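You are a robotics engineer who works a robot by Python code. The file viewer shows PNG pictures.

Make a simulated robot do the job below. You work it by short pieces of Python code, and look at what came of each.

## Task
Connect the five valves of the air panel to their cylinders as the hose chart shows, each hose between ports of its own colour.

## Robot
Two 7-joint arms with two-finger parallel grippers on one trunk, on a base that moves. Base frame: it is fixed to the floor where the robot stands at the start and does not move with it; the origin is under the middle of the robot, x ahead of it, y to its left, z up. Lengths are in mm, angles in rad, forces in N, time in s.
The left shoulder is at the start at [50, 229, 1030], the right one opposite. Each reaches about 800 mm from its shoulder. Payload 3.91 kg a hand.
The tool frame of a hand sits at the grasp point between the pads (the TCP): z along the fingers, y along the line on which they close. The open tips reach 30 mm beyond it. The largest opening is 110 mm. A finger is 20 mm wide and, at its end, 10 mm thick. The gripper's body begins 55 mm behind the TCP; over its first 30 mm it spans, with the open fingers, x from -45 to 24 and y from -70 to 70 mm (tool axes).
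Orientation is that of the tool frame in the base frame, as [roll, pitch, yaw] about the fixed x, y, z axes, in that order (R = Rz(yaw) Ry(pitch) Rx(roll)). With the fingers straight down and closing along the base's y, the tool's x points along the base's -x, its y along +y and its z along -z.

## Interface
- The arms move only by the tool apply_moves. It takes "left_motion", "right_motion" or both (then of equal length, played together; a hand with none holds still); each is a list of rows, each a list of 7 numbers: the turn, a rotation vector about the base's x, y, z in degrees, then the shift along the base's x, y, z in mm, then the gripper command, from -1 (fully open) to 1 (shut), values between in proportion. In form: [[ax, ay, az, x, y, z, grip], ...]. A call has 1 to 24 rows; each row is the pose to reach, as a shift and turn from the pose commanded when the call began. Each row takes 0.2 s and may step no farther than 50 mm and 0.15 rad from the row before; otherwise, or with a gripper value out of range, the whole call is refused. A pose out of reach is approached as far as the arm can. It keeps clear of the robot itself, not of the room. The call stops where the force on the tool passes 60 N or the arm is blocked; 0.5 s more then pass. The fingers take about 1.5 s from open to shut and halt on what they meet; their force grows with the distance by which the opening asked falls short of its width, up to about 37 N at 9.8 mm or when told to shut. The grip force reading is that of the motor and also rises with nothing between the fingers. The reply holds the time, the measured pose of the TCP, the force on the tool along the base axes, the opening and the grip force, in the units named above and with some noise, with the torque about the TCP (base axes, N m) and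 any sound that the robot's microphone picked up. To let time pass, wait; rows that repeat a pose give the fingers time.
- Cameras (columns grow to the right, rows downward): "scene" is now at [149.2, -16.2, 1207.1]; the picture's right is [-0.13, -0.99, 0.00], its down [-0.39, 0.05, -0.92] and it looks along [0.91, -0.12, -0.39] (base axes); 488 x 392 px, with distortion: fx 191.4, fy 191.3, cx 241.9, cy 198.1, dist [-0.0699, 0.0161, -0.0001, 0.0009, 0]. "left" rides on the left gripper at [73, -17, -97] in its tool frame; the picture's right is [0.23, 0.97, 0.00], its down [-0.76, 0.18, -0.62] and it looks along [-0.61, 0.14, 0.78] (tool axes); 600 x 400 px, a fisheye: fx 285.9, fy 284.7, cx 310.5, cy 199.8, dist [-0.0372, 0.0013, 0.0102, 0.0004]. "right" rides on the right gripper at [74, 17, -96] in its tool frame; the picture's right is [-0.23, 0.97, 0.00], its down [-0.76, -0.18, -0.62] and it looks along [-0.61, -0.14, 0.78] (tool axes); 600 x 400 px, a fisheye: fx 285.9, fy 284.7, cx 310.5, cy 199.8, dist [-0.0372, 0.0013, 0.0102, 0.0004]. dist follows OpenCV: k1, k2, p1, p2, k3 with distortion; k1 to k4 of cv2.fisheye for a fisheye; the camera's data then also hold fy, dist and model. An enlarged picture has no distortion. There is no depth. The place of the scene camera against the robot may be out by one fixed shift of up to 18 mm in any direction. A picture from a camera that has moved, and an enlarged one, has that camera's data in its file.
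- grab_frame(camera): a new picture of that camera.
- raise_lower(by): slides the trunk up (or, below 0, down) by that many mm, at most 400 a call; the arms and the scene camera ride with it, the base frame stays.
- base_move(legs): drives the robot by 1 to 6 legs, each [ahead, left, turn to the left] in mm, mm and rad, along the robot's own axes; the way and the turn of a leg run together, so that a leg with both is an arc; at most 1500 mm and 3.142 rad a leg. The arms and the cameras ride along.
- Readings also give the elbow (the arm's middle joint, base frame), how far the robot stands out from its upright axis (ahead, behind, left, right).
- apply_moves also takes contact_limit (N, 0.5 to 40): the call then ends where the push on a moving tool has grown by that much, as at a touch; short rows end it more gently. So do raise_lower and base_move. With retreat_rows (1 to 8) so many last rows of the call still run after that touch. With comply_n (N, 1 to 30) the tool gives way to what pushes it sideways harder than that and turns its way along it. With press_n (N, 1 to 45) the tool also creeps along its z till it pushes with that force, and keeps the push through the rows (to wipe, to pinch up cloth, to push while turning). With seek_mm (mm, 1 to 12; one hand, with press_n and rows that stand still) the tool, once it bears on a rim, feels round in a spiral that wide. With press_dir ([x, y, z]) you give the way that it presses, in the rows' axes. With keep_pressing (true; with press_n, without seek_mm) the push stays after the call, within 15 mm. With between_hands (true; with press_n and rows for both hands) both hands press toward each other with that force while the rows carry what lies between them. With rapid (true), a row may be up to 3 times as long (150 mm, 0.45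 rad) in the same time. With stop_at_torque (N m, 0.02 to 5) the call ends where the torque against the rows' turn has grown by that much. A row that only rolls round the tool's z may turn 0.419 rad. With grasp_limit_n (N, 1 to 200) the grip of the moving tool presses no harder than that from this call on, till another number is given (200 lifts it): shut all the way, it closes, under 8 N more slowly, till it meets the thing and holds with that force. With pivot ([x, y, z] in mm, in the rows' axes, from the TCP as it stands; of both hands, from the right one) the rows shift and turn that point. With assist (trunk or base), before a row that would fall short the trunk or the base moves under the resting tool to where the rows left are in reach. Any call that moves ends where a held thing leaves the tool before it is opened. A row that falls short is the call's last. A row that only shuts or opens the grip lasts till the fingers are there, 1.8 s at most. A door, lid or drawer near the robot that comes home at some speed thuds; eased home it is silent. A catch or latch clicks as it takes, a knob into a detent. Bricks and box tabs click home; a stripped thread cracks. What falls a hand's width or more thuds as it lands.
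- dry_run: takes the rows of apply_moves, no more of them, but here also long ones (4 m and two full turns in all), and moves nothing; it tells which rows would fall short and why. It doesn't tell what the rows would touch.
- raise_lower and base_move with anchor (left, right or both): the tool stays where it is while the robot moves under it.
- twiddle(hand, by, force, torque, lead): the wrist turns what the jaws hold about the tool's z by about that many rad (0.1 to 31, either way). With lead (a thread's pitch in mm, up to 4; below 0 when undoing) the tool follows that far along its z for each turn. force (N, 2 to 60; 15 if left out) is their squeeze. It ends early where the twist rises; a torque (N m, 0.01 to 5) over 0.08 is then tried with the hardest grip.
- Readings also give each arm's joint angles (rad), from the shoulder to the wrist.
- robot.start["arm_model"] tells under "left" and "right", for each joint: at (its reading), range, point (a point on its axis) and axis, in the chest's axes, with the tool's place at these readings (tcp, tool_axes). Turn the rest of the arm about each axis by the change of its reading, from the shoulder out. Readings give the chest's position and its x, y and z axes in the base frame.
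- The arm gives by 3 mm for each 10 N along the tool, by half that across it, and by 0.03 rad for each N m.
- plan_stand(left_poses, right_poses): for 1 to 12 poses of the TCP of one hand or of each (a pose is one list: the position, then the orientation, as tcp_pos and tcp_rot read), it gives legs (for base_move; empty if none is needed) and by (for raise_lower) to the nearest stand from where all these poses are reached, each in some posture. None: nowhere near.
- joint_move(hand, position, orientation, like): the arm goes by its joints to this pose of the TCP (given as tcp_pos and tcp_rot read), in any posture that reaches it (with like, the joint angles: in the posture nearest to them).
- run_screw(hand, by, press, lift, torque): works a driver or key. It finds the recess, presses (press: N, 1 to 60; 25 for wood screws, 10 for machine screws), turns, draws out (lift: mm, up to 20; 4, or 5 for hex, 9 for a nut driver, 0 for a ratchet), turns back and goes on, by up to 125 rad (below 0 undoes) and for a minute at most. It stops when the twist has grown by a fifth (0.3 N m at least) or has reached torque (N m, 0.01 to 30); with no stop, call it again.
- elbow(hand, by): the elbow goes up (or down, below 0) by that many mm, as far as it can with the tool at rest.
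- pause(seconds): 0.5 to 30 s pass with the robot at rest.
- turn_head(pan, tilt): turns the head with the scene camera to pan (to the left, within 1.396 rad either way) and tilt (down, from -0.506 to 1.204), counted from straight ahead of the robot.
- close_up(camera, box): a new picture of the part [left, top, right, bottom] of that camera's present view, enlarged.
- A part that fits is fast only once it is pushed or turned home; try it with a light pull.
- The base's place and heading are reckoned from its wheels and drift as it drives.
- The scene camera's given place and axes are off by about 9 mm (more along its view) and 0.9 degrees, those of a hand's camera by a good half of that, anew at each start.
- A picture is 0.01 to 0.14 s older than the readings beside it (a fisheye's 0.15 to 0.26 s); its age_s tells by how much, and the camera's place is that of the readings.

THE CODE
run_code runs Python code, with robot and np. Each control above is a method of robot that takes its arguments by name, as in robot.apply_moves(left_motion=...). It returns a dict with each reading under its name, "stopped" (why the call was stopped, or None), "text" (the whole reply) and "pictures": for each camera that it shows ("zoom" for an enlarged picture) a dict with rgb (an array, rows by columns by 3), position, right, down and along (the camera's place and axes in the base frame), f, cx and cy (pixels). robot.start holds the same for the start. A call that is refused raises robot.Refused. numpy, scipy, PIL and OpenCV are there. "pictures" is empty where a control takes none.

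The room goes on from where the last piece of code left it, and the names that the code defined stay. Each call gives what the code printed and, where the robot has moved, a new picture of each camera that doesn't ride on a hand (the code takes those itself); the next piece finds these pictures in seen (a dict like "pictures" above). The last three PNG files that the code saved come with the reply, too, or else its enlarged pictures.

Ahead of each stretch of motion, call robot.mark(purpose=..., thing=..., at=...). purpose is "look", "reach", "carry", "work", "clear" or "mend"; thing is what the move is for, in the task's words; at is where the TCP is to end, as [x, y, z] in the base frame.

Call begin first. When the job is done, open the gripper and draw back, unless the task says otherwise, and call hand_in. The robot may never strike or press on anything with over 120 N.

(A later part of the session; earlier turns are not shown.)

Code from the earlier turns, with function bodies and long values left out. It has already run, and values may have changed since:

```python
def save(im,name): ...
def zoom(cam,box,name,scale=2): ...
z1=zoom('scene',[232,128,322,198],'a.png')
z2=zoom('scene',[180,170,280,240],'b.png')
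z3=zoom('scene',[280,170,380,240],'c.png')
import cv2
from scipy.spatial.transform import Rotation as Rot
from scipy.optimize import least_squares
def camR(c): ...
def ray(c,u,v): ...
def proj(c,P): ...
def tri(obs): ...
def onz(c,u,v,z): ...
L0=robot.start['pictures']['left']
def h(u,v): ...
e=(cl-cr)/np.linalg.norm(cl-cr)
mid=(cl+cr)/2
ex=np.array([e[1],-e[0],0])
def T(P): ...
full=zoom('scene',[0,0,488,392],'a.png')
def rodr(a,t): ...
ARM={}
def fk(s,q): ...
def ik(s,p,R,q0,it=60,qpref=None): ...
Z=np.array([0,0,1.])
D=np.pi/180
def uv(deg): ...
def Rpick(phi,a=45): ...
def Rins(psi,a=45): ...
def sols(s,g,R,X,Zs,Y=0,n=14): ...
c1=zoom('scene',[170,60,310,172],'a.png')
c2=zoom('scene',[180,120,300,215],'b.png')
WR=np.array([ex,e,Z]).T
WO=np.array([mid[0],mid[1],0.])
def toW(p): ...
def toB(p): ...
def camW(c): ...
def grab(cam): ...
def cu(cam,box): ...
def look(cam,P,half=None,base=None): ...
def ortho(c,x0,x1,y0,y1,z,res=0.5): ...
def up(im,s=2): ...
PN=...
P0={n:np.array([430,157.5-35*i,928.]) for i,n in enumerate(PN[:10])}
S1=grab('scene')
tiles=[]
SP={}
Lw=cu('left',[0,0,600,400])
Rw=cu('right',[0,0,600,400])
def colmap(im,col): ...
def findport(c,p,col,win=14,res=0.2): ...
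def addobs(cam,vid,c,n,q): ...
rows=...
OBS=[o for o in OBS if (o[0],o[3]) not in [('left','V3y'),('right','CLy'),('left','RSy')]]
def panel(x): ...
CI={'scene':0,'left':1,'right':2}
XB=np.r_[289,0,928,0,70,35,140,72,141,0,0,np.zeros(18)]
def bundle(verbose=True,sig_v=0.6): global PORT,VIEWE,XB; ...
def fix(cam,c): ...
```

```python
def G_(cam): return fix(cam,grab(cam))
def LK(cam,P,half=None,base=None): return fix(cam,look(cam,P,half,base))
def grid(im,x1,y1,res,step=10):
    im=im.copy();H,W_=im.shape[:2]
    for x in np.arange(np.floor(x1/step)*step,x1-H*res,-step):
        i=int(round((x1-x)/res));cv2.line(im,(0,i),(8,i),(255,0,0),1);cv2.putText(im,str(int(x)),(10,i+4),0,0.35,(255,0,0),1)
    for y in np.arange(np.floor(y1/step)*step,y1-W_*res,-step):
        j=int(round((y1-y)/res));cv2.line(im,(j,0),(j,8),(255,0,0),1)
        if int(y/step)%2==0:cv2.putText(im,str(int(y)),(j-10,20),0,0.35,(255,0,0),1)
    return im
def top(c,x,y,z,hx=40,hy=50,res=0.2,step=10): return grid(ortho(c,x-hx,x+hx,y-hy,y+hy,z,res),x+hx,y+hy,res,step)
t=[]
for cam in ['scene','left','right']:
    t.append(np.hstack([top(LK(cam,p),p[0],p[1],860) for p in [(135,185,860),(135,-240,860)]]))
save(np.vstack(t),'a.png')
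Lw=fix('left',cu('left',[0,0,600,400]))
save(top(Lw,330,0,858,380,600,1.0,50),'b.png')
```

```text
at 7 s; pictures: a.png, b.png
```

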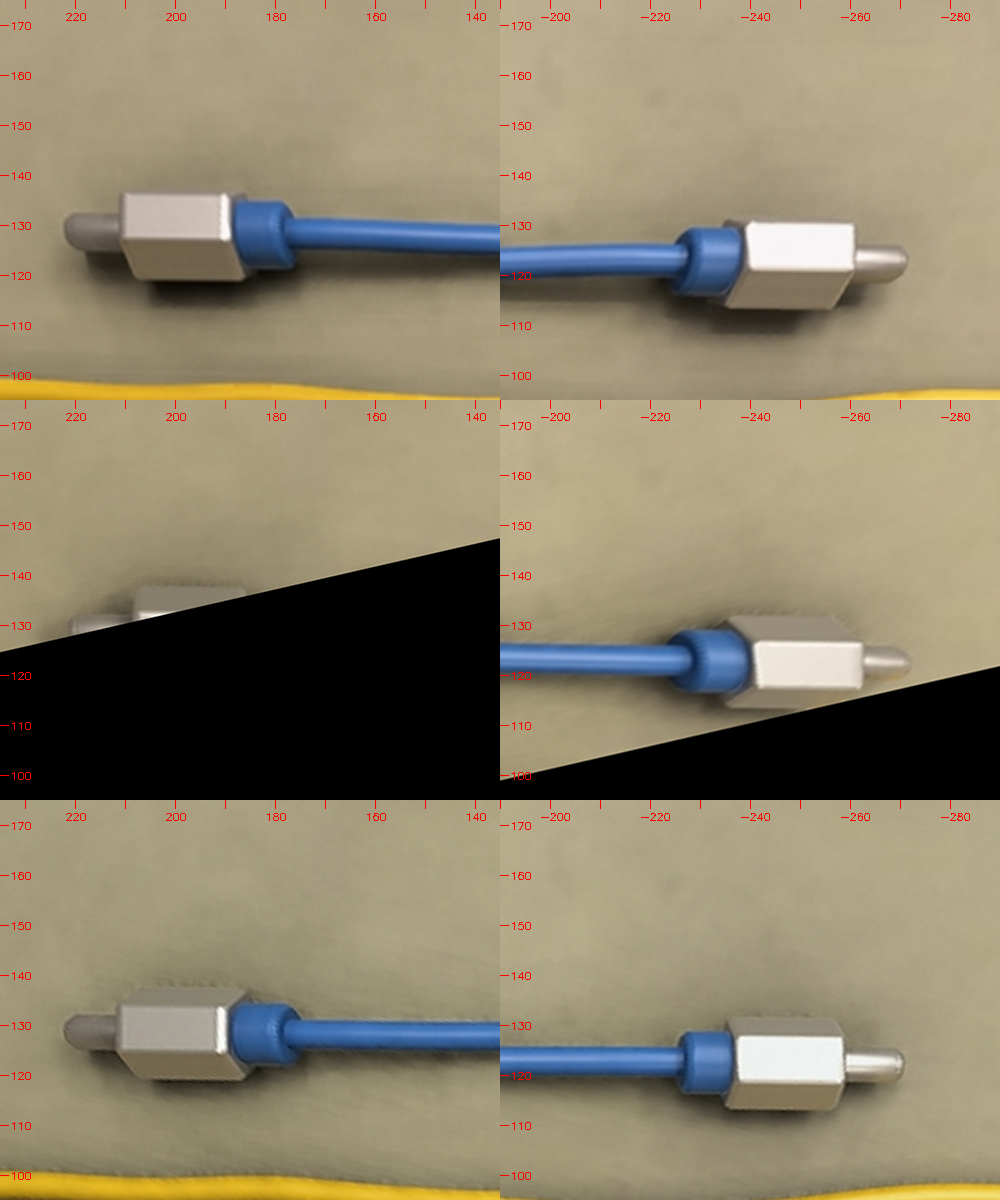

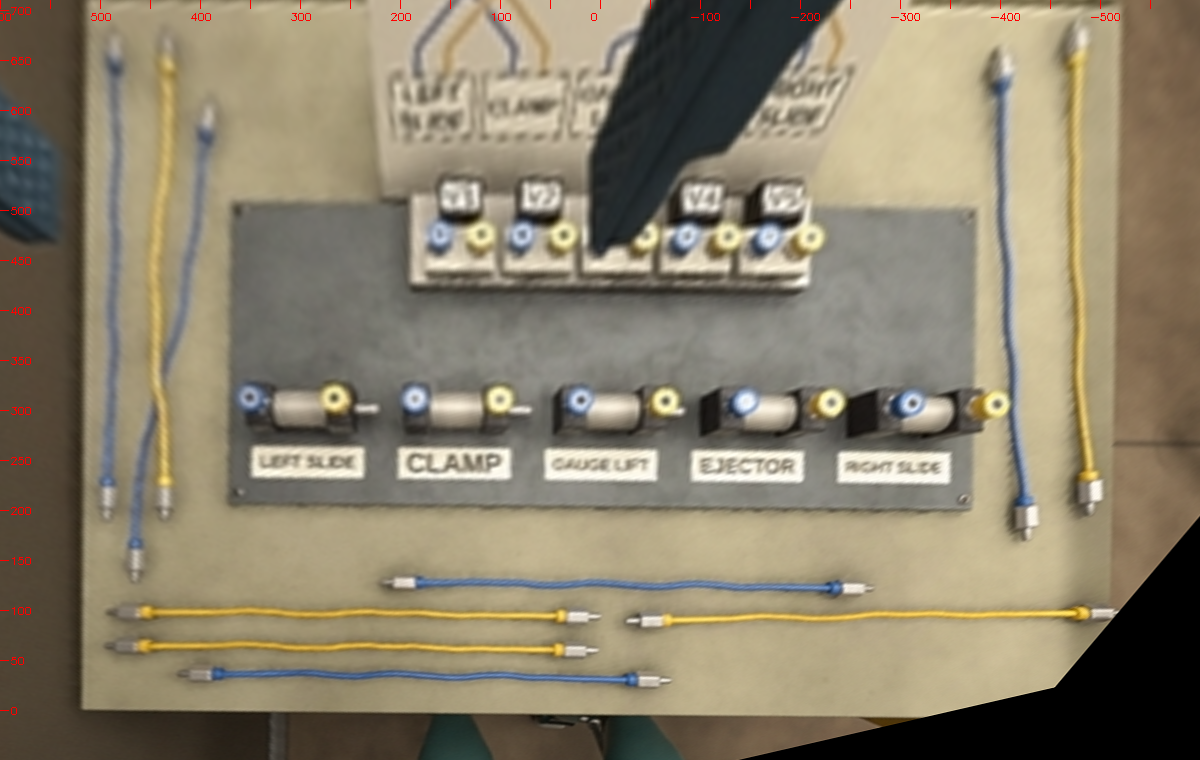

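```python
Rw=fix('right',cu('right',[0,0,600,400]));S1=G_('scene');S0w=fix('scene',camW(full))
# rail: far end in scene now / left wide; chart corners
print('rail far top-left',tri([(S1,357,58),(Lw,*h(228,703))]))
print('rail far',tri([(S1,357,58),(S0w,*h(770,293))]))
for nm,c,u,v in [('rail inner top',S1,487,156),('rail inner top2',S1,420,107),('rail inner bot',S1,487,175)]:
    d=ray(c,u,v);print(nm,[ (c['position']+d*(y-c['position'][1])/d[1]).round() for y in(-540,-560,-580)])
for nm,c,u,v in [('post top',Rw,*h(160,355)),('post top2',Rw,*h(62,245)),('rail',Rw,*h(395,660))]:
    d=ray(c,u,v);print(nm,[ (c['position']+d*(y-c['position'][1])/d[1]).round() for y in(-540,-560,-580)])
print('postfoot',onz(Rw,*h(470,345),0))
c1w=fix('scene',camW(c1));z1w=fix('scene',camW(z1))
print('chart TL',tri([(c1w,*h(51,47)),(z1w,*h(86,98))]),'TR',tri([(c1w,*h(902,44)),(z1w,*h(901,110))]))
print('chart V1 box',tri([(c1w,*h(170,200)),(Lw,*h(550,660))]))
print('chart BL',onz(c1w,*h(123,668),852))
print('wall',onz(Rw,*h(793,250),0),onz(Rw,*h(815,50),0),onz(Lw,*h(757,240),0))
c2w=fix('scene',camW(c2));print('solenoid label V3..',tri([(c2w,*h(176,233)),(Lw,*h(557,559))]))
print({n:PORT[n].round(1) for n in PN})
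a=LK('scene',(470,-150,930));save(up(a['rgb']),'a.png')
a=LK('scene',(420,440,860));save(up(a['rgb']),'b.png')
a=LK('scene',(280,440,860));save(up(a['rgb']),'c.png')
```

```text
rail far top-left (array([ 903.79, -512.67, 1087.94]), [np.float64(5.334160582776494), np.float64(5.334160582776728)])
rail far (array([ 799.64, -563.98, 1095.58]), [np.float64(92.47187934200562), np.float64(92.47187934200562)])
rail inner top [array([ 232., -540., 1083.]), array([ 243., -560., 1074.]), array([ 255., -580., 1065.])]
rail inner top2 [array([ 471., -540., 1079.]), array([ 491., -560., 1070.]), array([ 511., -580., 1060.])]
rail inner bot [array([ 199., -540., 1056.]), array([ 209., -560., 1047.]), array([ 219., -580., 1037.])]
post top [array([ -59., -540., 1050.]), array([ -64., -560., 1032.]), array([ -70., -580., 1014.])]
post top2 [array([-133., -540., 1048.]), array([-142., -560., 1030.]), array([-151., -580., 1012.])]
rail [array([ 355., -540., 1116.]), array([ 369., -560., 1101.]), array([ 383., -580., 1087.])]
postfoot [-142.08 -550.52    0.  ]
chart TL (array([ 650.94,  218.12, 1123.9 ]), [np.float64(0.6697305899931069), np.float64(0.6697305899931297)]) TR (array([ 666.04, -199.64, 1121.91]), [np.float64(0.19070857994545634), np.float64(0.19070857994540463)])
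chart V1 box (array([ 622.26,  168.52, 1066.75]), [np.float64(0.28302974414432713), np.float64(0.28302974414420384)])
chart BL [521.33 223.43 852.  ]
wall [-110.7   603.16    0.  ] [-450.35  595.55    0.  ] [-277.92  587.72    0.  ]
solenoid label V3.. (array([481.5 , 146.02, 916.28]), [np.float64(0.9064613026049892), np.float64(0.9064613026050633)])
{'V1b': array([438.8, 162.4, 929.6]), 'V1y': array([438.5, 126.4, 929.6]), 'V2b': array([438.1,  90.3, 929.6]), 'V2y': array([437.8,  54.2, 929.6]), 'V3b': array([437.4,  18.1, 929.6]), 'V3y': array([437. , -17.9, 929.6]), 'V4b': array([436.7, -54. , 929.6]), 'V4y': array([436.3, -90.1, 929.6]), 'V5b': array([ 436. , -126.2,  929.6]), 'V5y': array([ 435.6, -162.2,  929.6]), 'LSb': array([296.1, 329.1, 928.7]), 'LSy': array([295.4, 255. , 928.7]), 'CLb': array([294.7, 183.9, 928.7]), 'CLy': array([294. , 109.7, 928.7]), 'GLb': array([293.3,  38.6, 928.7]), 'GLy': array([292.5, -35.6, 928.7]), 'EJb': array([ 291.8, -106.7,  928.7]), 'EJy': array([ 291.1, -180.9,  928.7]), 'RSb': array([ 290.4, -252. ,  928.7]), 'RSy': array([ 289.7, -326.2,  928.7])}
at 7 s; pictures: a.png, b.png, c.png
```

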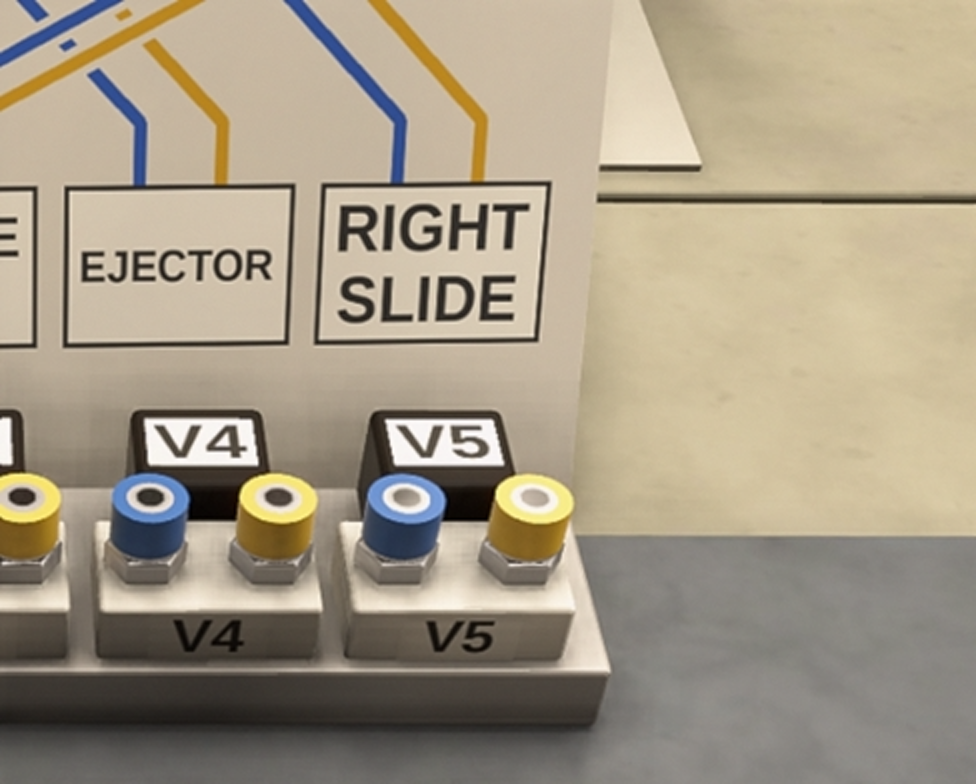

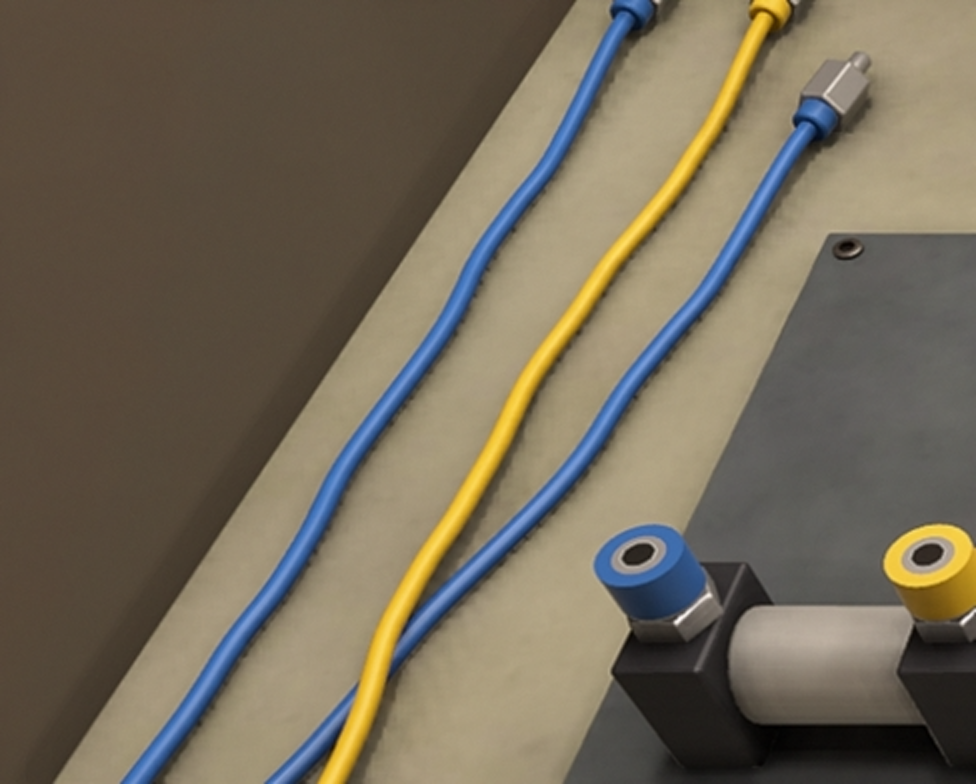

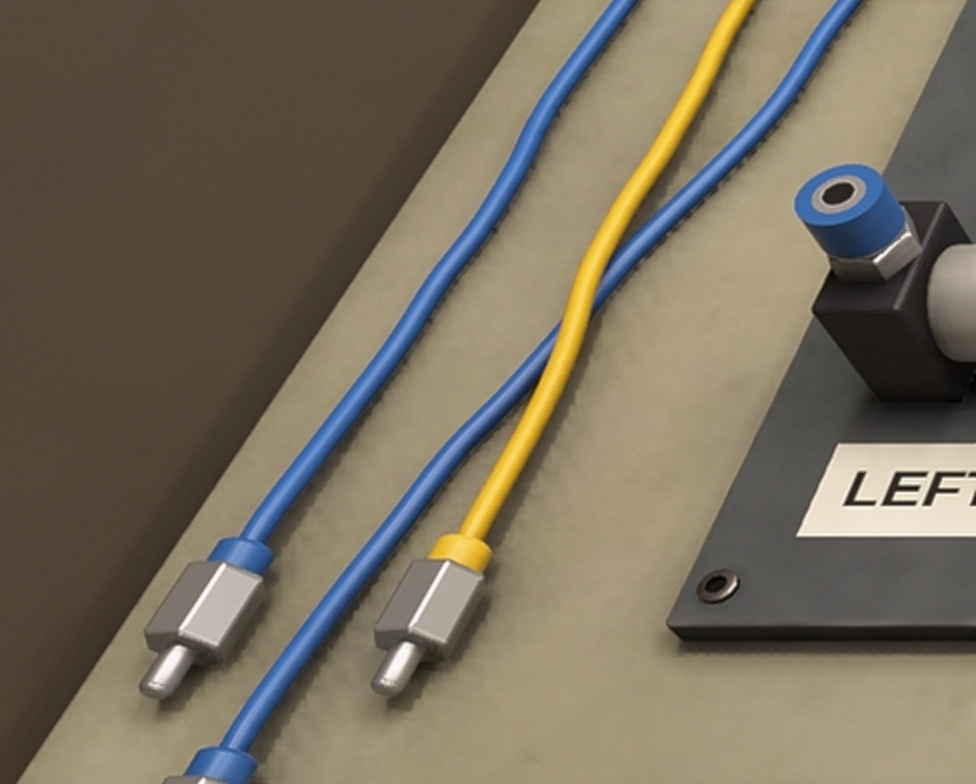

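```python
for s in ARM:
    p,R,pts,axs=fk(s,np.zeros(7));print(s,p,'\n',R,'\n',np.hstack([pts,axs]))
import scipy;print(scipy.__version__)
r=robot.pause(seconds=0.5) if False else None
for c in (S1,Rw):pass
a=LK('right',(-50,-540,1060),half=110);save(up(a['rgb']),'a.png');railR=a
a=LK('scene',(400,-530,1060),half=100);save(up(a['rgb']),'b.png');railS=a
```

```text
left [  49.88  229.01 -800.06] 
 [[-1. -0. -0.]
 [-0.  1. -0.]
 [ 0. -0. -1.]] 
 [[  50.    164.6     0.      0.     -1.      0.  ]
 [  50.    229.      0.      1.      0.     -0.  ]
 [  49.99  228.98  -93.06    0.      0.      1.  ]
 [  69.94  228.98 -310.03    0.     -1.      0.  ]
 [  50.    228.98 -406.04    0.      0.      1.  ]
 [  49.9   229.03 -610.06    0.     -1.      0.  ]
 [  49.89  229.02 -665.06    0.      0.      1.  ]]
right [  50.02 -229.18 -799.98] 
 [[-1. -0. -0.]
 [-0.  1.  0.]
 [ 0.  0. -1.]] 
 [[  50.   -164.6     0.      0.     -1.      0.  ]
 [  50.   -229.      0.     -1.      0.      0.  ]
 [  49.95 -229.03  -93.     -0.      0.     -1.  ]
 [  70.01 -229.12 -309.99    0.     -1.     -0.  ]
 [  49.96 -229.1  -405.92   -0.     -0.     -1.  ]
 [  49.96 -229.11 -609.98    0.     -1.     -0.  ]
 [  49.97 -229.12 -664.98   -0.      0.     -1.  ]]
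1.16.1
at 7 s; pictures: a.png, b.png
```

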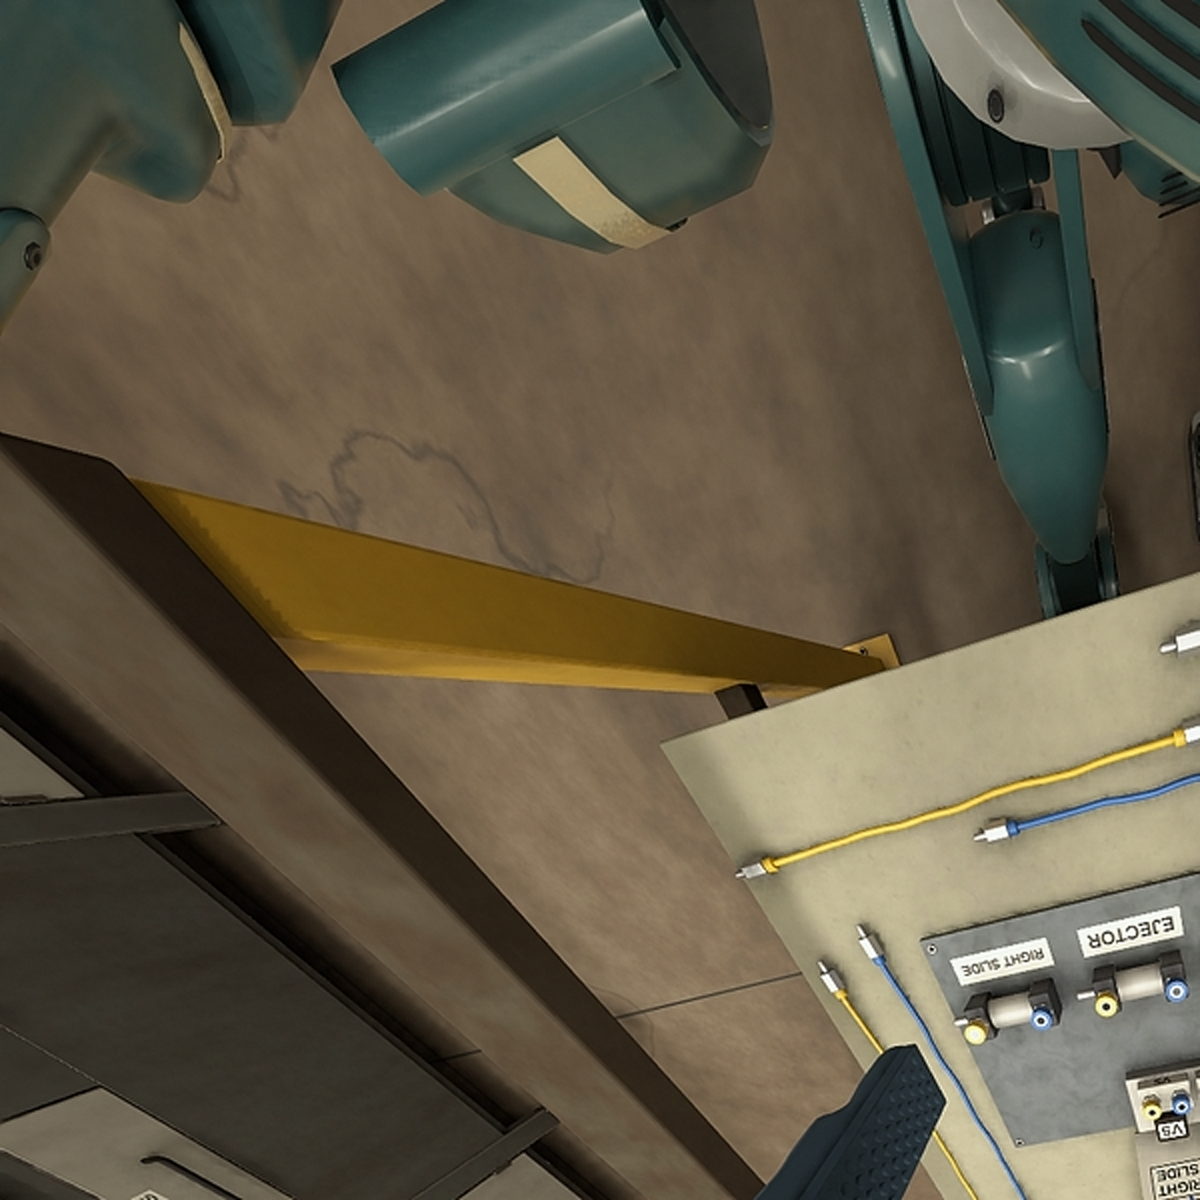

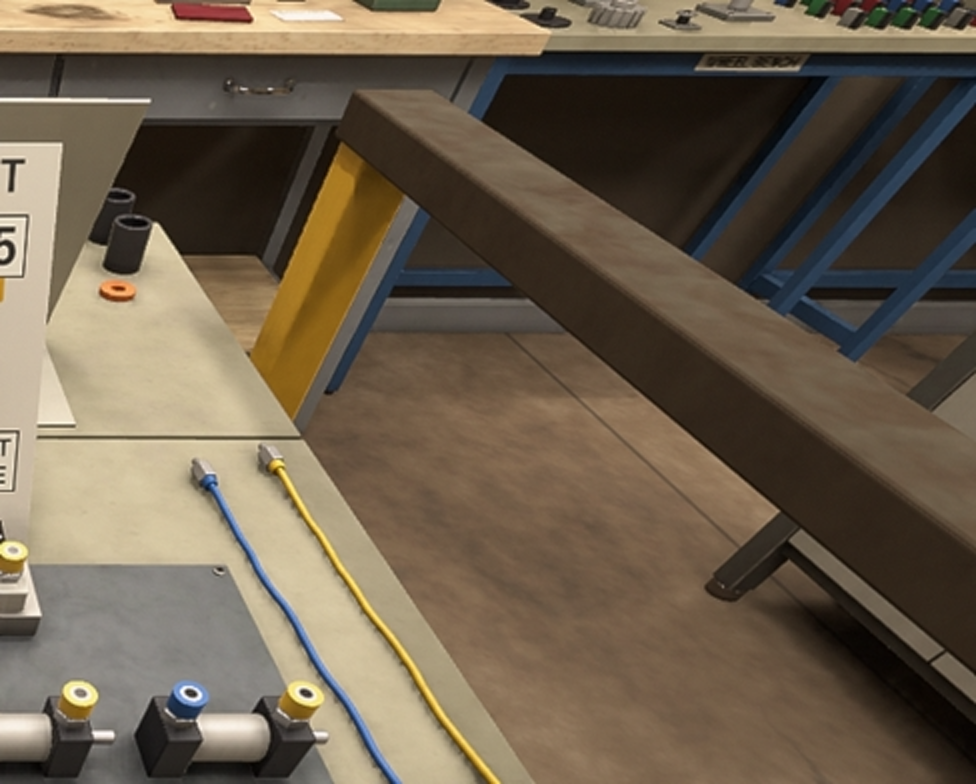

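```python
def plane(c,a,b):
    n=np.cross(ray(c,*h(*a)),ray(c,*h(*b)));return n/np.linalg.norm(n),c['position']
def line_at(p1,p2,x):
    A=np.array([p1[0],p2[0],[1,0,0]]);return np.linalg.solve(A,[p1[0]@p1[1],p2[0]@p2[1],x])
for nm,a,b in [('top',plane(railR,(0,457),(690,1199)),plane(railS,(358,93),(975,532))),('bot',plane(railR,(135,482),(780,1180)),plane(railS,(338,135),(975,668)))]:
    print(nm,[line_at(a,b,x).round() for x in(-100,200,500,800)])
# closed form IK
def Rx(t):return rodr(np.array([1.,0,0]),t)
def Ry(t):return rodr(np.array([0,1.,0]),t)
def Rz(t):return rodr(Z,t)
SG={'left':1,'right':-1}
def ikall(s,p,R,sw):
    # p,R: TCP in chest axes ; sw swivel: 0 = elbow down, +90 = outward, 180 = up
    g=SG[s];S=np.array([50,229.*g,0]);w=p-190*R[:,2]-S;d=np.linalg.norm(w)
    l1=np.hypot(20,310);l2=np.hypot(20,300);c=(d*d-l1*l1-l2*l2)/(2*l1*l2)
    if abs(c)>1:return []
    q4=np.arccos(c)+np.arctan2(20,310)+np.arctan2(20,300)
    e0=np.array([20,0,-310.]);w0=e0+Ry(-q4)@np.array([-20,0,-300.])
    a0=w0/d;b0=e0-(e0@a0)*a0;b0/=np.linalg.norm(b0)
    a=w/d;dn=-Z+a[2]*a;dn/=np.linalg.norm(dn);out=np.cross(a,dn)*g
    b=np.cos(sw*D)*dn+np.sin(sw*D)*out
    Rs=np.array([a,b,np.cross(a,b)]).T@np.array([a0,b0,np.cross(a0,b0)])
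    A=Rot.from_matrix(Rs).as_euler('YXZ');res=[]
    Rw_=(Rs@Ry(-q4)).T@R@np.diag([-1,1,-1.]);B=Rot.from_matrix(Rw_).as_euler('ZYZ')
    wr=lambda t:(t+np.pi)%(2*np.pi)-np.pi
    for A_ in (A,np.array([A[0]+np.pi,np.pi-A[1],A[2]+np.pi])):
        for B_ in (B,np.array([B[0]+np.pi,-B[1],B[2]+np.pi])):
            q=wr(np.array([-A_[0],g*A_[1],g*A_[2],q4,g*B_[0],-B_[1],B_[2]]));res.append(q)
    return res
def margin(s,q): r=ARM[s]['rng'];return np.minimum(q-r[:,0],r[:,1]-q).min()
import warnings;warnings.filterwarnings('ignore')
for s in ARM:
    p,R,pts,_=fk(s,ARM[s]['at'])
    best=min(((np.abs(q-ARM[s]['at']).max(),sw) for sw in range(-180,180,1) for q in ikall(s,p,R,sw)));print(s,best)
CH=toW(r0['chest position']) if 'r0' in dir() else toW([389.1,-114.1,1197.8]);print(CH)
```

```text
top [array([-100., -543., 1087.]), array([ 200., -609., 1060.]), array([ 500., -675., 1032.]), array([ 800., -741., 1005.])]
bot [array([-100., -539., 1048.]), array([ 200., -519., 1062.]), array([ 500., -499., 1076.]), array([ 800., -479., 1089.])]
left (np.float64(0.0007946438617580931), 99)
right (np.float64(1.4364657038568907), -1)
[-198.38    1.63 1197.8 ]
at 7 s; pictures: none, as the robot has not moved
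```

```python
def ikall(s,p,R,sw):
    g=SG[s];S=np.array([50,229.*g,0]);w=p-190*R[:,2]-S;d=np.linalg.norm(w)
    l1=np.hypot(20,310);l2=np.hypot(20,300);c=(d*d-l1*l1-l2*l2)/(2*l1*l2)
    if abs(c)>1:return []
    q4=np.arccos(c)+np.arctan2(20,310)+np.arctan2(20,300)
    e0=np.array([20,0,-310.]);w0=e0+Ry(-q4)@np.array([-20,0,-300.])
    a0=w0/d;b0=e0-(e0@a0)*a0;b0/=np.linalg.norm(b0)
    a=w/d;dn=-Z+a[2]*a;dn/=np.linalg.norm(dn);out=np.cross(a,dn)*g
    b=np.cos(sw*D)*dn+np.sin(sw*D)*out
    Rs=np.array([a,b,np.cross(a,b)]).T@np.array([a0,b0,np.cross(a0,b0)])
    A=Rot.from_matrix(Rs).as_euler('YXZ');res=[]
    Rw_=(Rs@Ry(-q4)).T@R@np.diag([-1,1,-1.]);B=Rot.from_matrix(Rw_).as_euler('ZYZ')
    wr=lambda t:(t+np.pi)%(2*np.pi)-np.pi
    for A_ in (A,np.array([A[0]+np.pi,np.pi-A[1],A[2]+np.pi])):
        for B_ in (B,np.array([B[0]+np.pi,-B[1],B[2]+np.pi])):
            res.append(wr(np.array([-A_[0],g*A_[1],g*A_[2],q4,g*B_[0],-B_[1],g*B_[2]])))
    return res
def boxd(P,lo,hi): return np.linalg.norm(np.maximum(np.maximum(np.array(lo)-P,P-np.array(hi)),0),axis=-1)
def envd(P):
    ch=np.array([0.9,0,-0.44]);dch=np.maximum(-((P-[521,0,852])@ch),np.maximum(np.abs(P[:,1])-225,P[:,2]-1125))
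    return dict(table=boxd(P,[0,-515,760],[720,520,852]),rail=np.minimum(boxd(P,[-150,-600,1040],[910,-515,1100]),boxd(P,[-150,-600,0],[-60,-520,1100])),wall=585-P[:,1],chart=dch)
def clear(s,q,ch=None):
    ch=CH if ch is None else ch
    p,R,pts,_=fk(s,q);t=np.linspace(0,1,7)[:,None]
    ua=pts[1]+(pts[3]-pts[1])*t[3:];fa=pts[3]+(pts[5]-pts[3])*t[1:];hd=pts[5]+R[:,2]*np.array([[50.],[90]])
    gb=p+np.array([[x,y,-70] for x in(-30,10) for y in(-55,55)]+[[x,y,-105] for x in(-30,15) for y in(-55,55)]+[[73,-17*SG[s],-103]])@R.T
    P=np.vstack([ua,fa,hd,gb]);rad=np.r_[[63]*4,60,55,50,50,50,50,48,48,[16]*8,28]
    e={k:(v-rad).min() for k,v in envd(P+ch).items()}
    e['self']=(np.minimum(boxd(P,[-130,-110,-330],[100,110,60])-45,np.linalg.norm(P-[20,0,190],axis=1)-115)-rad).min()
    return e,pts[3]+ch
def family(s,g,R,Gp=None,ch=None,step=15,show=True):
    ch=CH if ch is None else ch;Gp=GP if Gp is None else Gp
    p=np.array(g)-R@Gp-ch;out=[]
    for sw in range(-60,211,step):
        for q in ikall(s,p,R,sw):
            if margin(s,q)>0:
                e,el=clear(s,q,ch);k=min(e,key=e.get);out.append((sw,q,e[k],k,el))
                if show:print('  sw',sw,q,'m%.2f'%margin(s,q),k,int(e[k]),el.round())
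    return out
GP=np.array([-4,0,26.])
for n,g,R in [('y3R35',(97,-495,860),Rpick(-90,35)),('RSy35',(290,-326,945),Rins(0,35)),('y3L45',(91,-52,860),Rpick(90,45)),('V4y',(436,-90,945),Rins(-25,45))]:
    print(n);family('right',g,R,step=20)
```

```text
y3R35
  sw -20 [ 0.2  -0.23  0.74  2.14 -0.72 -1.6  -2.58] m0.17 self -42 [ -74. -169.  902.]
  sw -20 [ 0.2  -0.23  0.74  2.14  2.42  1.6   0.56] m0.17 self -42 [ -74. -169.  902.]
  sw 0 [ 0.02  0.01  0.54  2.14 -0.53 -1.79 -2.33] m0.22 rail 15 [-126. -241.  888.]
  sw 0 [0.02 0.01 0.54 2.14 2.61 1.79 0.82] m0.22 rail 15 [-126. -241.  888.]
  sw 20 [-0.12  0.28  0.38  2.14 -0.29 -1.91 -2.03] m0.10 rail 15 [-165. -320.  902.]
  sw 20 [-0.12  0.28  0.38  2.14  2.86  1.91  1.11] m0.01 rail 15 [-165. -320.  902.]
  sw 40 [-0.22  0.57  0.25  2.14 -0.01 -1.96 -1.7 ] m0.05 rail 15 [-186. -398.  941.]
  sw 60 [-0.29  0.86  0.12  2.14  0.27 -1.91 -1.37] m0.09 rail 3 [-187. -465. 1001.]
  sw 80 [-0.32  1.17 -0.03  2.14  0.51 -1.8  -1.07] m0.21 rail -44 [-168. -512. 1075.]
  sw 80 [-0.32  1.17 -0.03  2.14 -2.63  1.8   2.07] m0.21 rail -44 [-168. -512. 1075.]
  sw 100 [ 0.01  1.46 -0.53  2.14  0.71 -1.62 -0.82] m0.37 rail -24 [-131. -534. 1153.]
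  sw 100 [ 0.01  1.46 -0.53  2.14 -2.43  1.62  2.33] m0.37 rail -24 [-131. -534. 1153.]
  sw 120 [-0.9   1.79  0.21  2.14  0.85 -1.4  -0.6 ] m0.25 rail 15 [ -80. -529. 1227.]
  sw 120 [-0.9   1.79  0.21  2.14 -2.29  1.4   2.55] m0.25 rail 15 [ -80. -529. 1227.]
  sw 140 [-0.83  2.09 -0.03  2.14  0.96 -1.15 -0.4 ] m0.32 rail 15 [ -22. -497. 1287.]
  sw 140 [-0.83  2.09 -0.03  2.14 -2.19  1.15  2.75] m0.26 rail 15 [ -22. -497. 1287.]
  sw 160 [-0.88  2.39 -0.17  2.14  1.01 -0.89 -0.19] m0.17 rail 15 [  37. -441. 1326.]
  sw 160 [-0.88  2.39 -0.17  2.14 -2.13  0.89  2.95] m0.05 rail 15 [  37. -441. 1326.]
RSy35
  sw -20 [ 0.18 -0.26  0.55  2.22  0.21 -1.43 -0.6 ] m0.14 self -54 [ -78. -158.  903.]
  sw 0 [ 0.04  0.02  0.36  2.22  0.3  -1.35 -0.28] m0.29 self 17 [-117. -240.  889.]
  sw 0 [ 0.04  0.02  0.36  2.22 -2.84  1.35  2.86] m0.02 self 17 [-117. -240.  889.]
  sw 20 [-0.05  0.31  0.21  2.22  0.37 -1.24  0.03] m0.29 self 60 [-142. -326.  903.]
  sw 40 [-0.09  0.62  0.07  2.22  0.39 -1.12  0.34] m0.29 rail 49 [-152. -408.  945.]
  sw 40 [-0.09  0.62  0.07  2.22 -2.75  1.12 -2.8 ] m0.11 rail 49 [-152. -408.  945.]
  sw 60 [-0.09  0.92 -0.1   2.22  0.37 -1.01  0.68] m0.29 rail -16 [-145. -473. 1008.]
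  sw 60 [-0.09  0.92 -0.1   2.22 -2.77  1.01 -2.46] m0.10 rail -16 [-145. -473. 1008.]
  sw 80 [ 0.08  1.22 -0.41  2.22  0.31 -0.9   1.05] m0.29 rail -63 [-121. -516. 1086.]
  sw 80 [ 0.08  1.22 -0.41  2.22 -2.83  0.9  -2.09] m0.03 rail -63 [-121. -516. 1086.]
  sw 100 [ 1.17  1.41 -1.64  2.22  0.19 -0.82  1.45] m0.29 rail -4 [ -84. -530. 1169.]
  sw 120 [-1.    1.94  0.38  2.22  0.02 -0.79  1.89] m0.16 rail 52 [ -39. -514. 1247.]
  sw 140 [-0.85  2.24  0.09  2.22 -0.14 -0.8   2.34] m0.29 table 75 [  11. -469. 1310.]
  sw 160 [-0.85  2.55 -0.08  2.22 -0.28 -0.87  2.76] m0.02 table 75 [  57. -402. 1351.]
y3L45
  sw 0 [-0.17  0.02 -0.1   2.24  0.82 -1.85  2.01] m0.16 self 12 [-180. -231.  889.]
  sw 0 [-0.17  0.02 -0.1   2.24 -2.32  1.85 -1.14] m0.16 self 12 [-180. -231.  889.]
  sw 20 [-0.11  0.32 -0.28  2.24  0.99 -1.6   2.2 ] m0.27 table 41 [-161. -320.  902.]
  sw 20 [-0.11  0.32 -0.28  2.24 -2.15  1.6  -0.94] m0.27 table 41 [-161. -320.  902.]
  sw 40 [ 0.02  0.61 -0.5   2.24  1.12 -1.32  2.36] m0.27 table 41 [-125. -397.  938.]
  sw 40 [ 0.02  0.61 -0.5   2.24 -2.02  1.32 -0.78] m0.27 table 41 [-125. -397.  938.]
  sw 60 [ 0.28  0.85 -0.83  2.24  1.21 -1.03  2.5 ] m0.27 rail 5 [ -76. -451.  995.]
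  sw 60 [ 0.28  0.85 -0.83  2.24 -1.93  1.03 -0.65] m0.27 rail 5 [ -76. -451.  995.]
  sw 80 [ 0.74  1.   -1.37  2.24  1.27 -0.72  2.63] m0.27 rail -24 [ -21. -477. 1064.]
  sw 80 [ 0.74  1.   -1.37  2.24 -1.87  0.72 -0.51] m0.27 rail -24 [ -21. -477. 1064.]
  sw 100 [ 1.29  0.96 -1.99  2.24  1.26 -0.42  2.81] m0.19 rail -5 [  35. -471. 1137.]
  sw 100 [ 1.29  0.96 -1.99  2.24 -1.88  0.42 -0.33] m0.27 rail -5 [  35. -471. 1137.]
  sw 120 [ 1.67  0.77 -2.45  2.24  0.83 -0.13 -2.89] m0.12 table 41 [  83. -434. 1206.]
  sw 120 [ 1.67  0.77 -2.45  2.24 -2.31  0.13  0.26] m0.12 table 41 [  83. -434. 1206.]
V4y
  sw 0 [ 0.65 -0.27 -0.34  1.37 -0.57 -1.5   0.74] m0.13 self -19 [  46. -139.  972.]
  sw 0 [ 0.65 -0.27 -0.34  1.37  2.57  1.5  -2.4 ] m0.13 self -19 [  46. -139.  972.]
  sw 20 [ 0.74 -0.08 -0.6   1.37 -0.31 -1.59  0.94] m0.33 self 10 [  73. -193.  982.]
  sw 20 [ 0.74 -0.08 -0.6   1.37  2.83  1.59 -2.2 ] m0.03 self 10 [  73. -193.  982.]
  sw 40 [ 0.89  0.08 -0.87  1.37 -0.03 -1.63  1.16] m0.38 self 37 [ 101. -238. 1013.]
  sw 60 [ 1.08  0.2  -1.17  1.37  0.25 -1.61  1.38] m0.40 self 57 [ 126. -270. 1059.]
  sw 80 [ 1.29  0.25 -1.5   1.37  0.52 -1.52  1.59] m0.49 self 68 [ 146. -284. 1115.]
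  sw 80 [ 1.29  0.25 -1.5   1.37 -2.62  1.52 -1.55] m0.24 self 68 [ 146. -284. 1115.]
  sw 100 [ 1.51  0.23 -1.82  1.37  0.77 -1.39  1.77] m0.62 self 69 [ 157. -279. 1175.]
  sw 100 [ 1.51  0.23 -1.82  1.37 -2.38  1.39 -1.37] m0.49 self 69 [ 157. -279. 1175.]
  sw 120 [ 1.71  0.14 -2.13  1.37  1.   -1.21  1.92] m0.43 self 60 [ 159. -255. 1232.]
  sw 120 [ 1.71  0.14 -2.13  1.37 -2.15  1.21 -1.22] m0.43 self 60 [ 159. -255. 1232.]
  sw 140 [ 1.88  0.   -2.42  1.37  1.22 -1.02  2.03] m0.14 self 42 [ 152. -215. 1278.]
  sw 140 [ 1.88  0.   -2.42  1.37 -1.93  1.02 -1.11] m0.14 self 42 [ 152. -215. 1278.]
at 7 s; pictures: none, as the robot has not moved
```

```python
ST={}
def upd(r):
    for k,v in r.items():
        if k not in('pictures',):ST[k]=v
    return r
upd(dict(left_tcp_pos=[868.1,-68.7,1333.1],left_tcp_rot=[-3.141,0,2.838],right_tcp_pos=[665.9,-331.8,1338.0],right_tcp_rot=[3.139,-0.001,2.835],left_gripper_width=109.8,right_gripper_width=110.1))
ST['left_joint angles']=[2.321,0.548,-1.67,1.288,2.133,-2.018,0.838];ST['right_joint angles']=[2.321,0.56,-1.41,1.641,-0.827,2.018,-1.829]
def pose(s): return toW(ST[s+'_tcp_pos']),WR.T@Rot.from_euler('xyz',ST[s+'_tcp_rot']).as_matrix()
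def draw(im,c,P,col=(255,0,0),s=2,closed=False):
    u=(proj(c,P)+0.5)*s-0.5;cv2.polylines(im,[np.round(u*16).astype(np.int32)],closed,col,1,cv2.LINE_AA,4)
def drawfing(im,c,s,sc=2):
    p,R=pose(s);w=ST[s+'_gripper_width']/2
    for g in(1,-1):
        draw(im,c,p+np.array([[10,g*w,0],[10,g*w,30],[-10,g*w,30],[-10,g*w,0]])@R.T,(0,255,0),sc)
        draw(im,c,p+np.array([[10,g*w,30],[10,g*(w+10),30],[10,g*(w+10),0]])@R.T,(0,255,0),sc)
rows=[]
for s in('left','right'):
    p,R=pose(s);t=[]
    for g in(1,-1):
        c=LK(s,p+R@[0,g*57,15],half=55);im=c['rgb'].copy();im=(255*(im/255.)**0.6).astype(np.uint8);drawfing(im,c,s,1);t.append(im)
    rows.append(np.hstack(t))
save(np.vstack(rows),'a.png')
def jpath(s,q0,q1,n=20,show=True):
    q0=np.array(q0);p0=fk(s,q0)[0];p1=fk(s,q1)[0];worst={};dev=0
    for t in np.linspace(0,1,n+1):
        q=q0+(q1-q0)*t;p,R,pts,_=fk(s,q);e,el=clear(s,q)
        for k in e:worst[k]=int(min(worst.get(k,1e9),e[k]))
        dv=np.linalg.norm(np.cross(p-p0,(p1-p0)/np.linalg.norm(p1-p0)));dev=max(dev,dv)
        if show and round(t*n)%2==0:print(round(t,2),(p+CH).round(),R[:,2],el.round())
    return worst,dev
R=Rpick(-90,35);g=np.array([97,-495,860])-R[:,2]*130
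for sw,q,*_ in family('right',g,R,step=10,show=False):
    print(sw,q,jpath('right',ST['right_joint angles'],q,show=False))
```

```text
-30 [ 0.39 -0.38  0.53  2.39 -1.1  -1.84 -2.79] ({'table': 22, 'rail': 78, 'wall': 507, 'chart': 381, 'self': -48}, np.float64(246.93595922789459))
-30 [ 0.39 -0.38  0.53  2.39  2.04  1.84  0.36] ({'table': 22, 'rail': 78, 'wall': 585, 'chart': 381, 'self': -48}, np.float64(188.94042570257727))
-20 [ 0.31 -0.24  0.43  2.39 -1.02 -1.98 -2.7 ] ({'table': 10, 'rail': 78, 'wall': 513, 'chart': 375, 'self': -31}, np.float64(238.26793623481475))
-20 [ 0.31 -0.24  0.43  2.39  2.12  1.98  0.44] ({'table': 10, 'rail': 78, 'wall': 594, 'chart': 380, 'self': -31}, np.float64(173.07470994586313))
90 [ 0.97  1.43 -1.16  2.39  1.01 -1.99 -0.69] ({'table': 160, 'rail': 1, 'wall': 612, 'chart': 334, 'self': 93}, np.float64(230.7458298909534))
90 [ 0.97  1.43 -1.16  2.39 -2.14  1.99  2.45] ({'table': 162, 'rail': 1, 'wall': 637, 'chart': 352, 'self': 93}, np.float64(87.67891921365951))
100 [ 2.04  1.4  -2.29  2.39  1.1  -1.85 -0.6 ] ({'table': 162, 'rail': 47, 'wall': 612, 'chart': 345, 'self': 93}, np.float64(224.6094639668413))
100 [ 2.04  1.4  -2.29  2.39 -2.05  1.85  2.54] ({'table': 162, 'rail': 47, 'wall': 637, 'chart': 370, 'self': 93}, np.float64(86.38408845343508))
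100 [-1.1   1.74  0.85  2.39  1.1  -1.85 -0.6 ] ({'table': 162, 'rail': -58, 'wall': 630, 'chart': 345, 'self': 93}, np.float64(240.41706052522625))
100 [-1.1   1.74  0.85  2.39 -2.05  1.85  2.54] ({'table': 162, 'rail': -58, 'wall': 637, 'chart': 351, 'self': 93}, np.float64(85.0540495434203))
110 [-0.7   1.87  0.39  2.39  1.17 -1.7  -0.53] ({'table': 161, 'rail': -32, 'wall': 633, 'chart': 347, 'self': 93}, np.float64(227.49147980673044))
110 [-0.7   1.87  0.39  2.39 -1.97  1.7   2.61] ({'table': 162, 'rail': -32, 'wall': 637, 'chart': 351, 'self': 93}, np.float64(84.84553660307724))
120 [-0.57  2.03  0.2   2.39  1.23 -1.55 -0.47] ({'table': 162, 'rail': -14, 'wall': 637, 'chart': 352, 'self': 93}, np.float64(218.9896432552251))
120 [-0.57  2.03  0.2   2.39 -1.91  1.55  2.67] ({'table': 162, 'rail': -14, 'wall': 637, 'chart': 353, 'self': 93}, np.float64(84.37682524717565))
130 [-0.53  2.18  0.09  2.39  1.28 -1.39 -0.42] ({'table': 162, 'rail': -2, 'wall': 637, 'chart': 360, 'self': 93}, np.float64(210.4866985842998))
130 [-0.53  2.18  0.09  2.39 -1.86  1.39  2.72] ({'table': 162, 'rail': -2, 'wall': 637, 'chart': 357, 'self': 93}, np.float64(84.54601435777577))
140 [-0.51  2.34  0.01  2.39  1.33 -1.23 -0.38] ({'table': 162, 'rail': 7, 'wall': 637, 'chart': 369, 'self': 93}, np.float64(201.67213259837104))
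140 [-0.51  2.34  0.01  2.39 -1.81  1.23  2.77] ({'table': 162, 'rail': 7, 'wall': 637, 'chart': 360, 'self': 93}, np.float64(85.36462342242953))
150 [-0.52  2.5  -0.05  2.39  1.37 -1.07 -0.34] ({'table': 162, 'rail': 14, 'wall': 637, 'chart': 375, 'self': 93}, np.float64(192.5115539636406))
150 [-0.52  2.5  -0.05  2.39 -1.77  1.07  2.8 ] ({'table': 162, 'rail': 14, 'wall': 637, 'chart': 363, 'self': 93}, np.float64(87.44415387597788))
at 7 s; pictures: a.png
```

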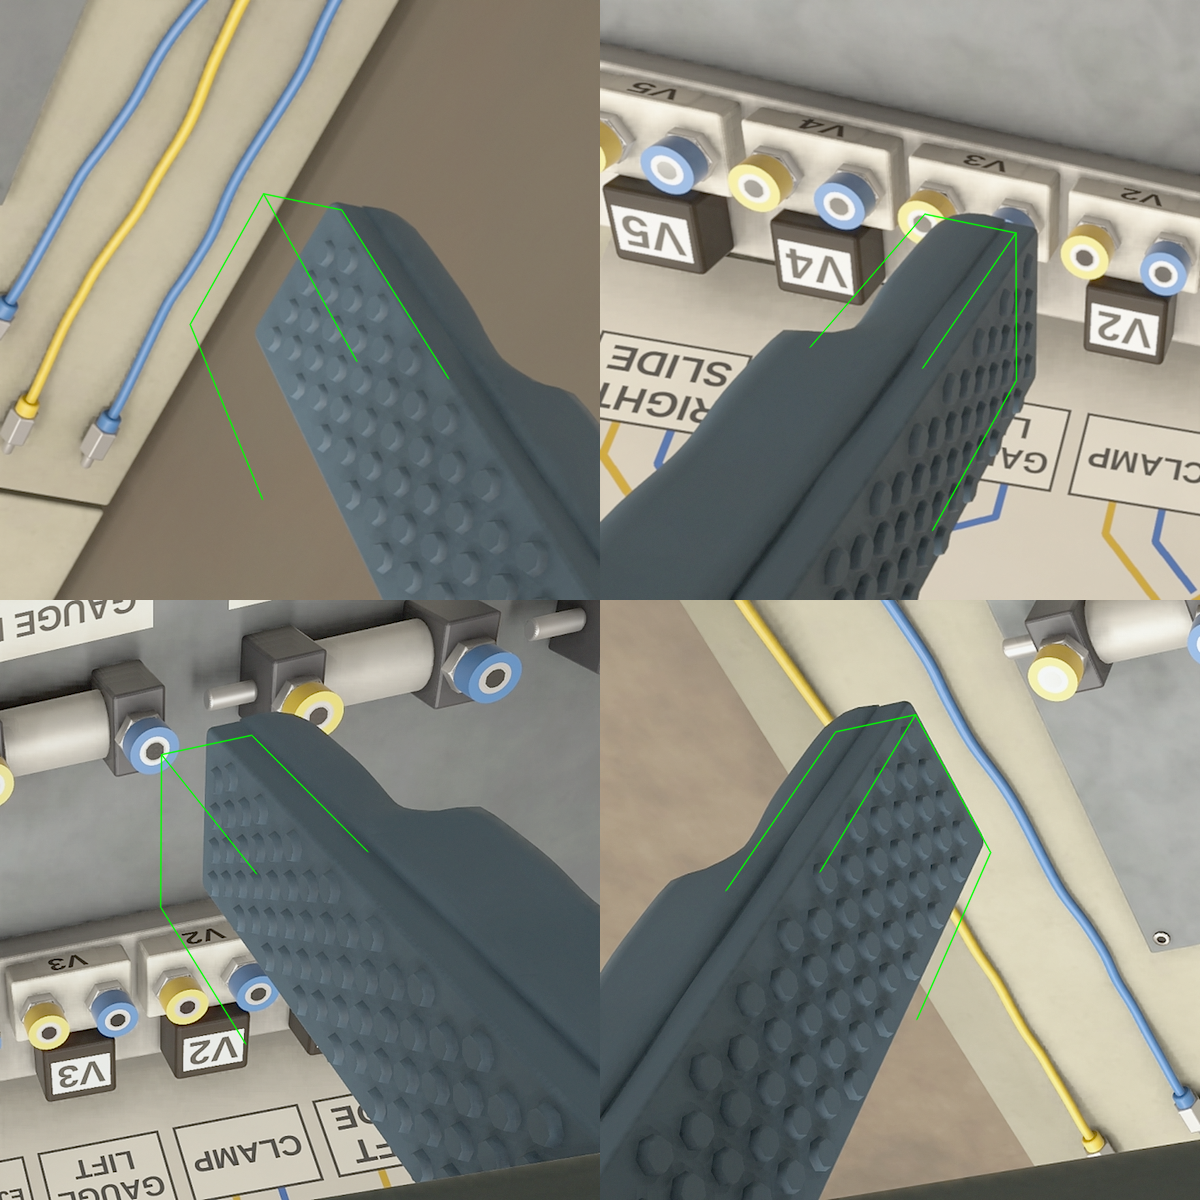

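```python
FOBS=[];NOM={}
cl_={('left',1):[(334,203),(257,328)],('left',-1):[(436,226),(437,368)],('right',1):[(208,130),(204,285)],('right',-1):[(311,102),(384,242)]}
for s in('left','right'):
    p,R=pose(s)
    for g in(1,-1):
        c=look(s,p+R@[0,g*57,15],half=55);NOM[s]=((c['position']-p)@R,R.T@camR(c))
        for xs,(u,v) in zip((1,-1),cl_[(s,g)]):
            FOBS.append((s,ray(c,u,v)@camR(c),xs,g,ST[s+'_gripper_width']/2))
    print(NOM[s])
XF=np.array([0,0,10.])
def bundle(verbose=True,sig_v=0.6):
    global XB,PORT,VIEWE,XF
    vids=sorted({(o[0],o[1]) for o in OBS});vi={v:i for i,v in enumerate(vids)}
    pos=np.array([o[2]['position'] for o in OBS]);Rc=np.array([camR(o[2]) for o in OBS]);d=np.array([o[4] for o in OBS])
    ci=np.array([CI[o[0]] for o in OBS]);ii=np.array([vi[(o[0],o[1])] for o in OBS]);pi=np.array([PN.index(o[3]) for o in OBS])
    sv=np.array([[6,6,1,0.002,0.002,0.006] if v[1]==0 else [sig_v]*3+[0.0015]*3 for v in vids])
    def res(x,full=False):
        P=panel(x);P=np.array([P[n] for n in PN])[pi];ce=x[11:29].reshape(3,6);xf=x[29:32];ve=x[32:].reshape(-1,6)
        dd=np.einsum('nij,nj->ni',Rc,Rot.from_rotvec(ce[ci,3:]).apply(d));dd=Rot.from_rotvec(ve[ii,3:]).apply(dd)
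        o=pos+np.einsum('nij,nj->ni',Rc,ce[ci,:3])+ve[ii,:3]
        e=np.cross(P-o,dd);ef=[]
        for s,df,xs,g,w in FOBS:
            c=ce[CI[s]];o_=NOM[s][0]+NOM[s][1]@c[:3];d_=NOM[s][1]@Rot.from_rotvec(c[3:]).apply(df)
            ef.append(np.cross(np.array([xs*xf[2],g*(w+xf[0]),30+xf[1]])-o_,d_))
        if full:return e,np.array(ef)
        pr=np.r_[ce[0,:3]/9,ce[0,3:]/0.012,ce[1:,:3].ravel()/3.5,ce[1:,3:].ravel()/0.007,(xf-[0,0,10])/[3,1.5,1.5]]
        e=e/0.25;e=e/np.sqrt(np.sqrt(1+(e**2).sum(1)/4))[:,None]
        return np.r_[e.ravel(),np.ravel(ef)/0.4,pr,(ve/sv).ravel()]
    s=least_squares(res,np.r_[XB,XF,np.zeros(6*len(vids))],x_scale='jac');XB=s.x[:29];XF=s.x[29:32];PORT=panel(XB);VIEWE=dict(zip(vids,s.x[32:].reshape(-1,6)))
    if verbose:
        sd=np.sqrt(np.diag(np.linalg.inv(s.jac.T@s.jac)));e,ef=res(s.x,True);e=np.linalg.norm(e,axis=1)
        print('panel',XB[:11].round(3),'yaw',XB[3],'\n sd',sd[:11]);print('finger',XF,sd[29:32],np.linalg.norm(ef,axis=1))
        for k,i in CI.items():print(k,XB[11+6*i:14+6*i],XB[14+6*i:17+6*i]/D,'sd',sd[11+6*i:14+6*i],sd[14+6*i:17+6*i]/D)
        for v in vids[-40:]:print(v,(ii==vi[v]).sum(),'rms',np.sqrt((e[ii==vi[v]]**2).mean()).round(2),VIEWE[v][:3],VIEWE[v][3:]/D)
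bundle()
```

```text
(array([ 72.99, -16.95, -97.99]), array([[ 0.23, -0.76, -0.61],
       [ 0.97,  0.18,  0.14],
       [-0.  , -0.62,  0.78]]))
(array([ 72.95,  16.  , -95.79]), array([[-0.22, -0.76, -0.61],
       [ 0.97, -0.18, -0.14],
       [ 0.  , -0.62,  0.78]]))
panel [293.28  -2.5  931.29  -0.01  71.69  35.8  144.32  73.68 143.38   0.8    0.03] yaw -0.010107606180950607 
 sd [1.97 0.67 3.48 0.   0.33 0.19 0.65 0.35 0.71 0.57 0.09]
finger [ 2.45 -0.16  9.71] [0.93 1.41 0.22] [0.46 0.2  0.19 0.57 0.22 0.12 0.25 0.27]
scene [ -5.05  -3.9  -10.29] [0.14 0.51 0.18] sd [1.26 1.85 2.11] [0.2  0.13 0.11]
left [-7.17 -4.44  2.08] [-0.01  0.12  0.02] sd [0.44 0.95 2.16] [0.21 0.13 0.11]
right [0.14 6.31 1.98] [0.12 0.46 0.14] sd [0.43 0.93 2.09] [0.2  0.13 0.11]
('left', 1) 17 rms 0.08 [-0.32  0.08  0.05] [ 0.05  0.01 -0.03]
('right', 1) 16 rms 0.1 [ 0.32 -0.1  -0.09] [ 0.02 -0.01  0.02]
('scene', 0) 5 rms 0.11 [-1.97  2.07 -0.09] [-0.03  0.02 -0.02]
('scene', 1) 20 rms 0.09 [ 0.02 -0.    0.07] [ 0.01 -0.02 -0.01]
at 7 s; pictures: 126_zoom.png, 128_zoom.png, 130_zoom.png
```

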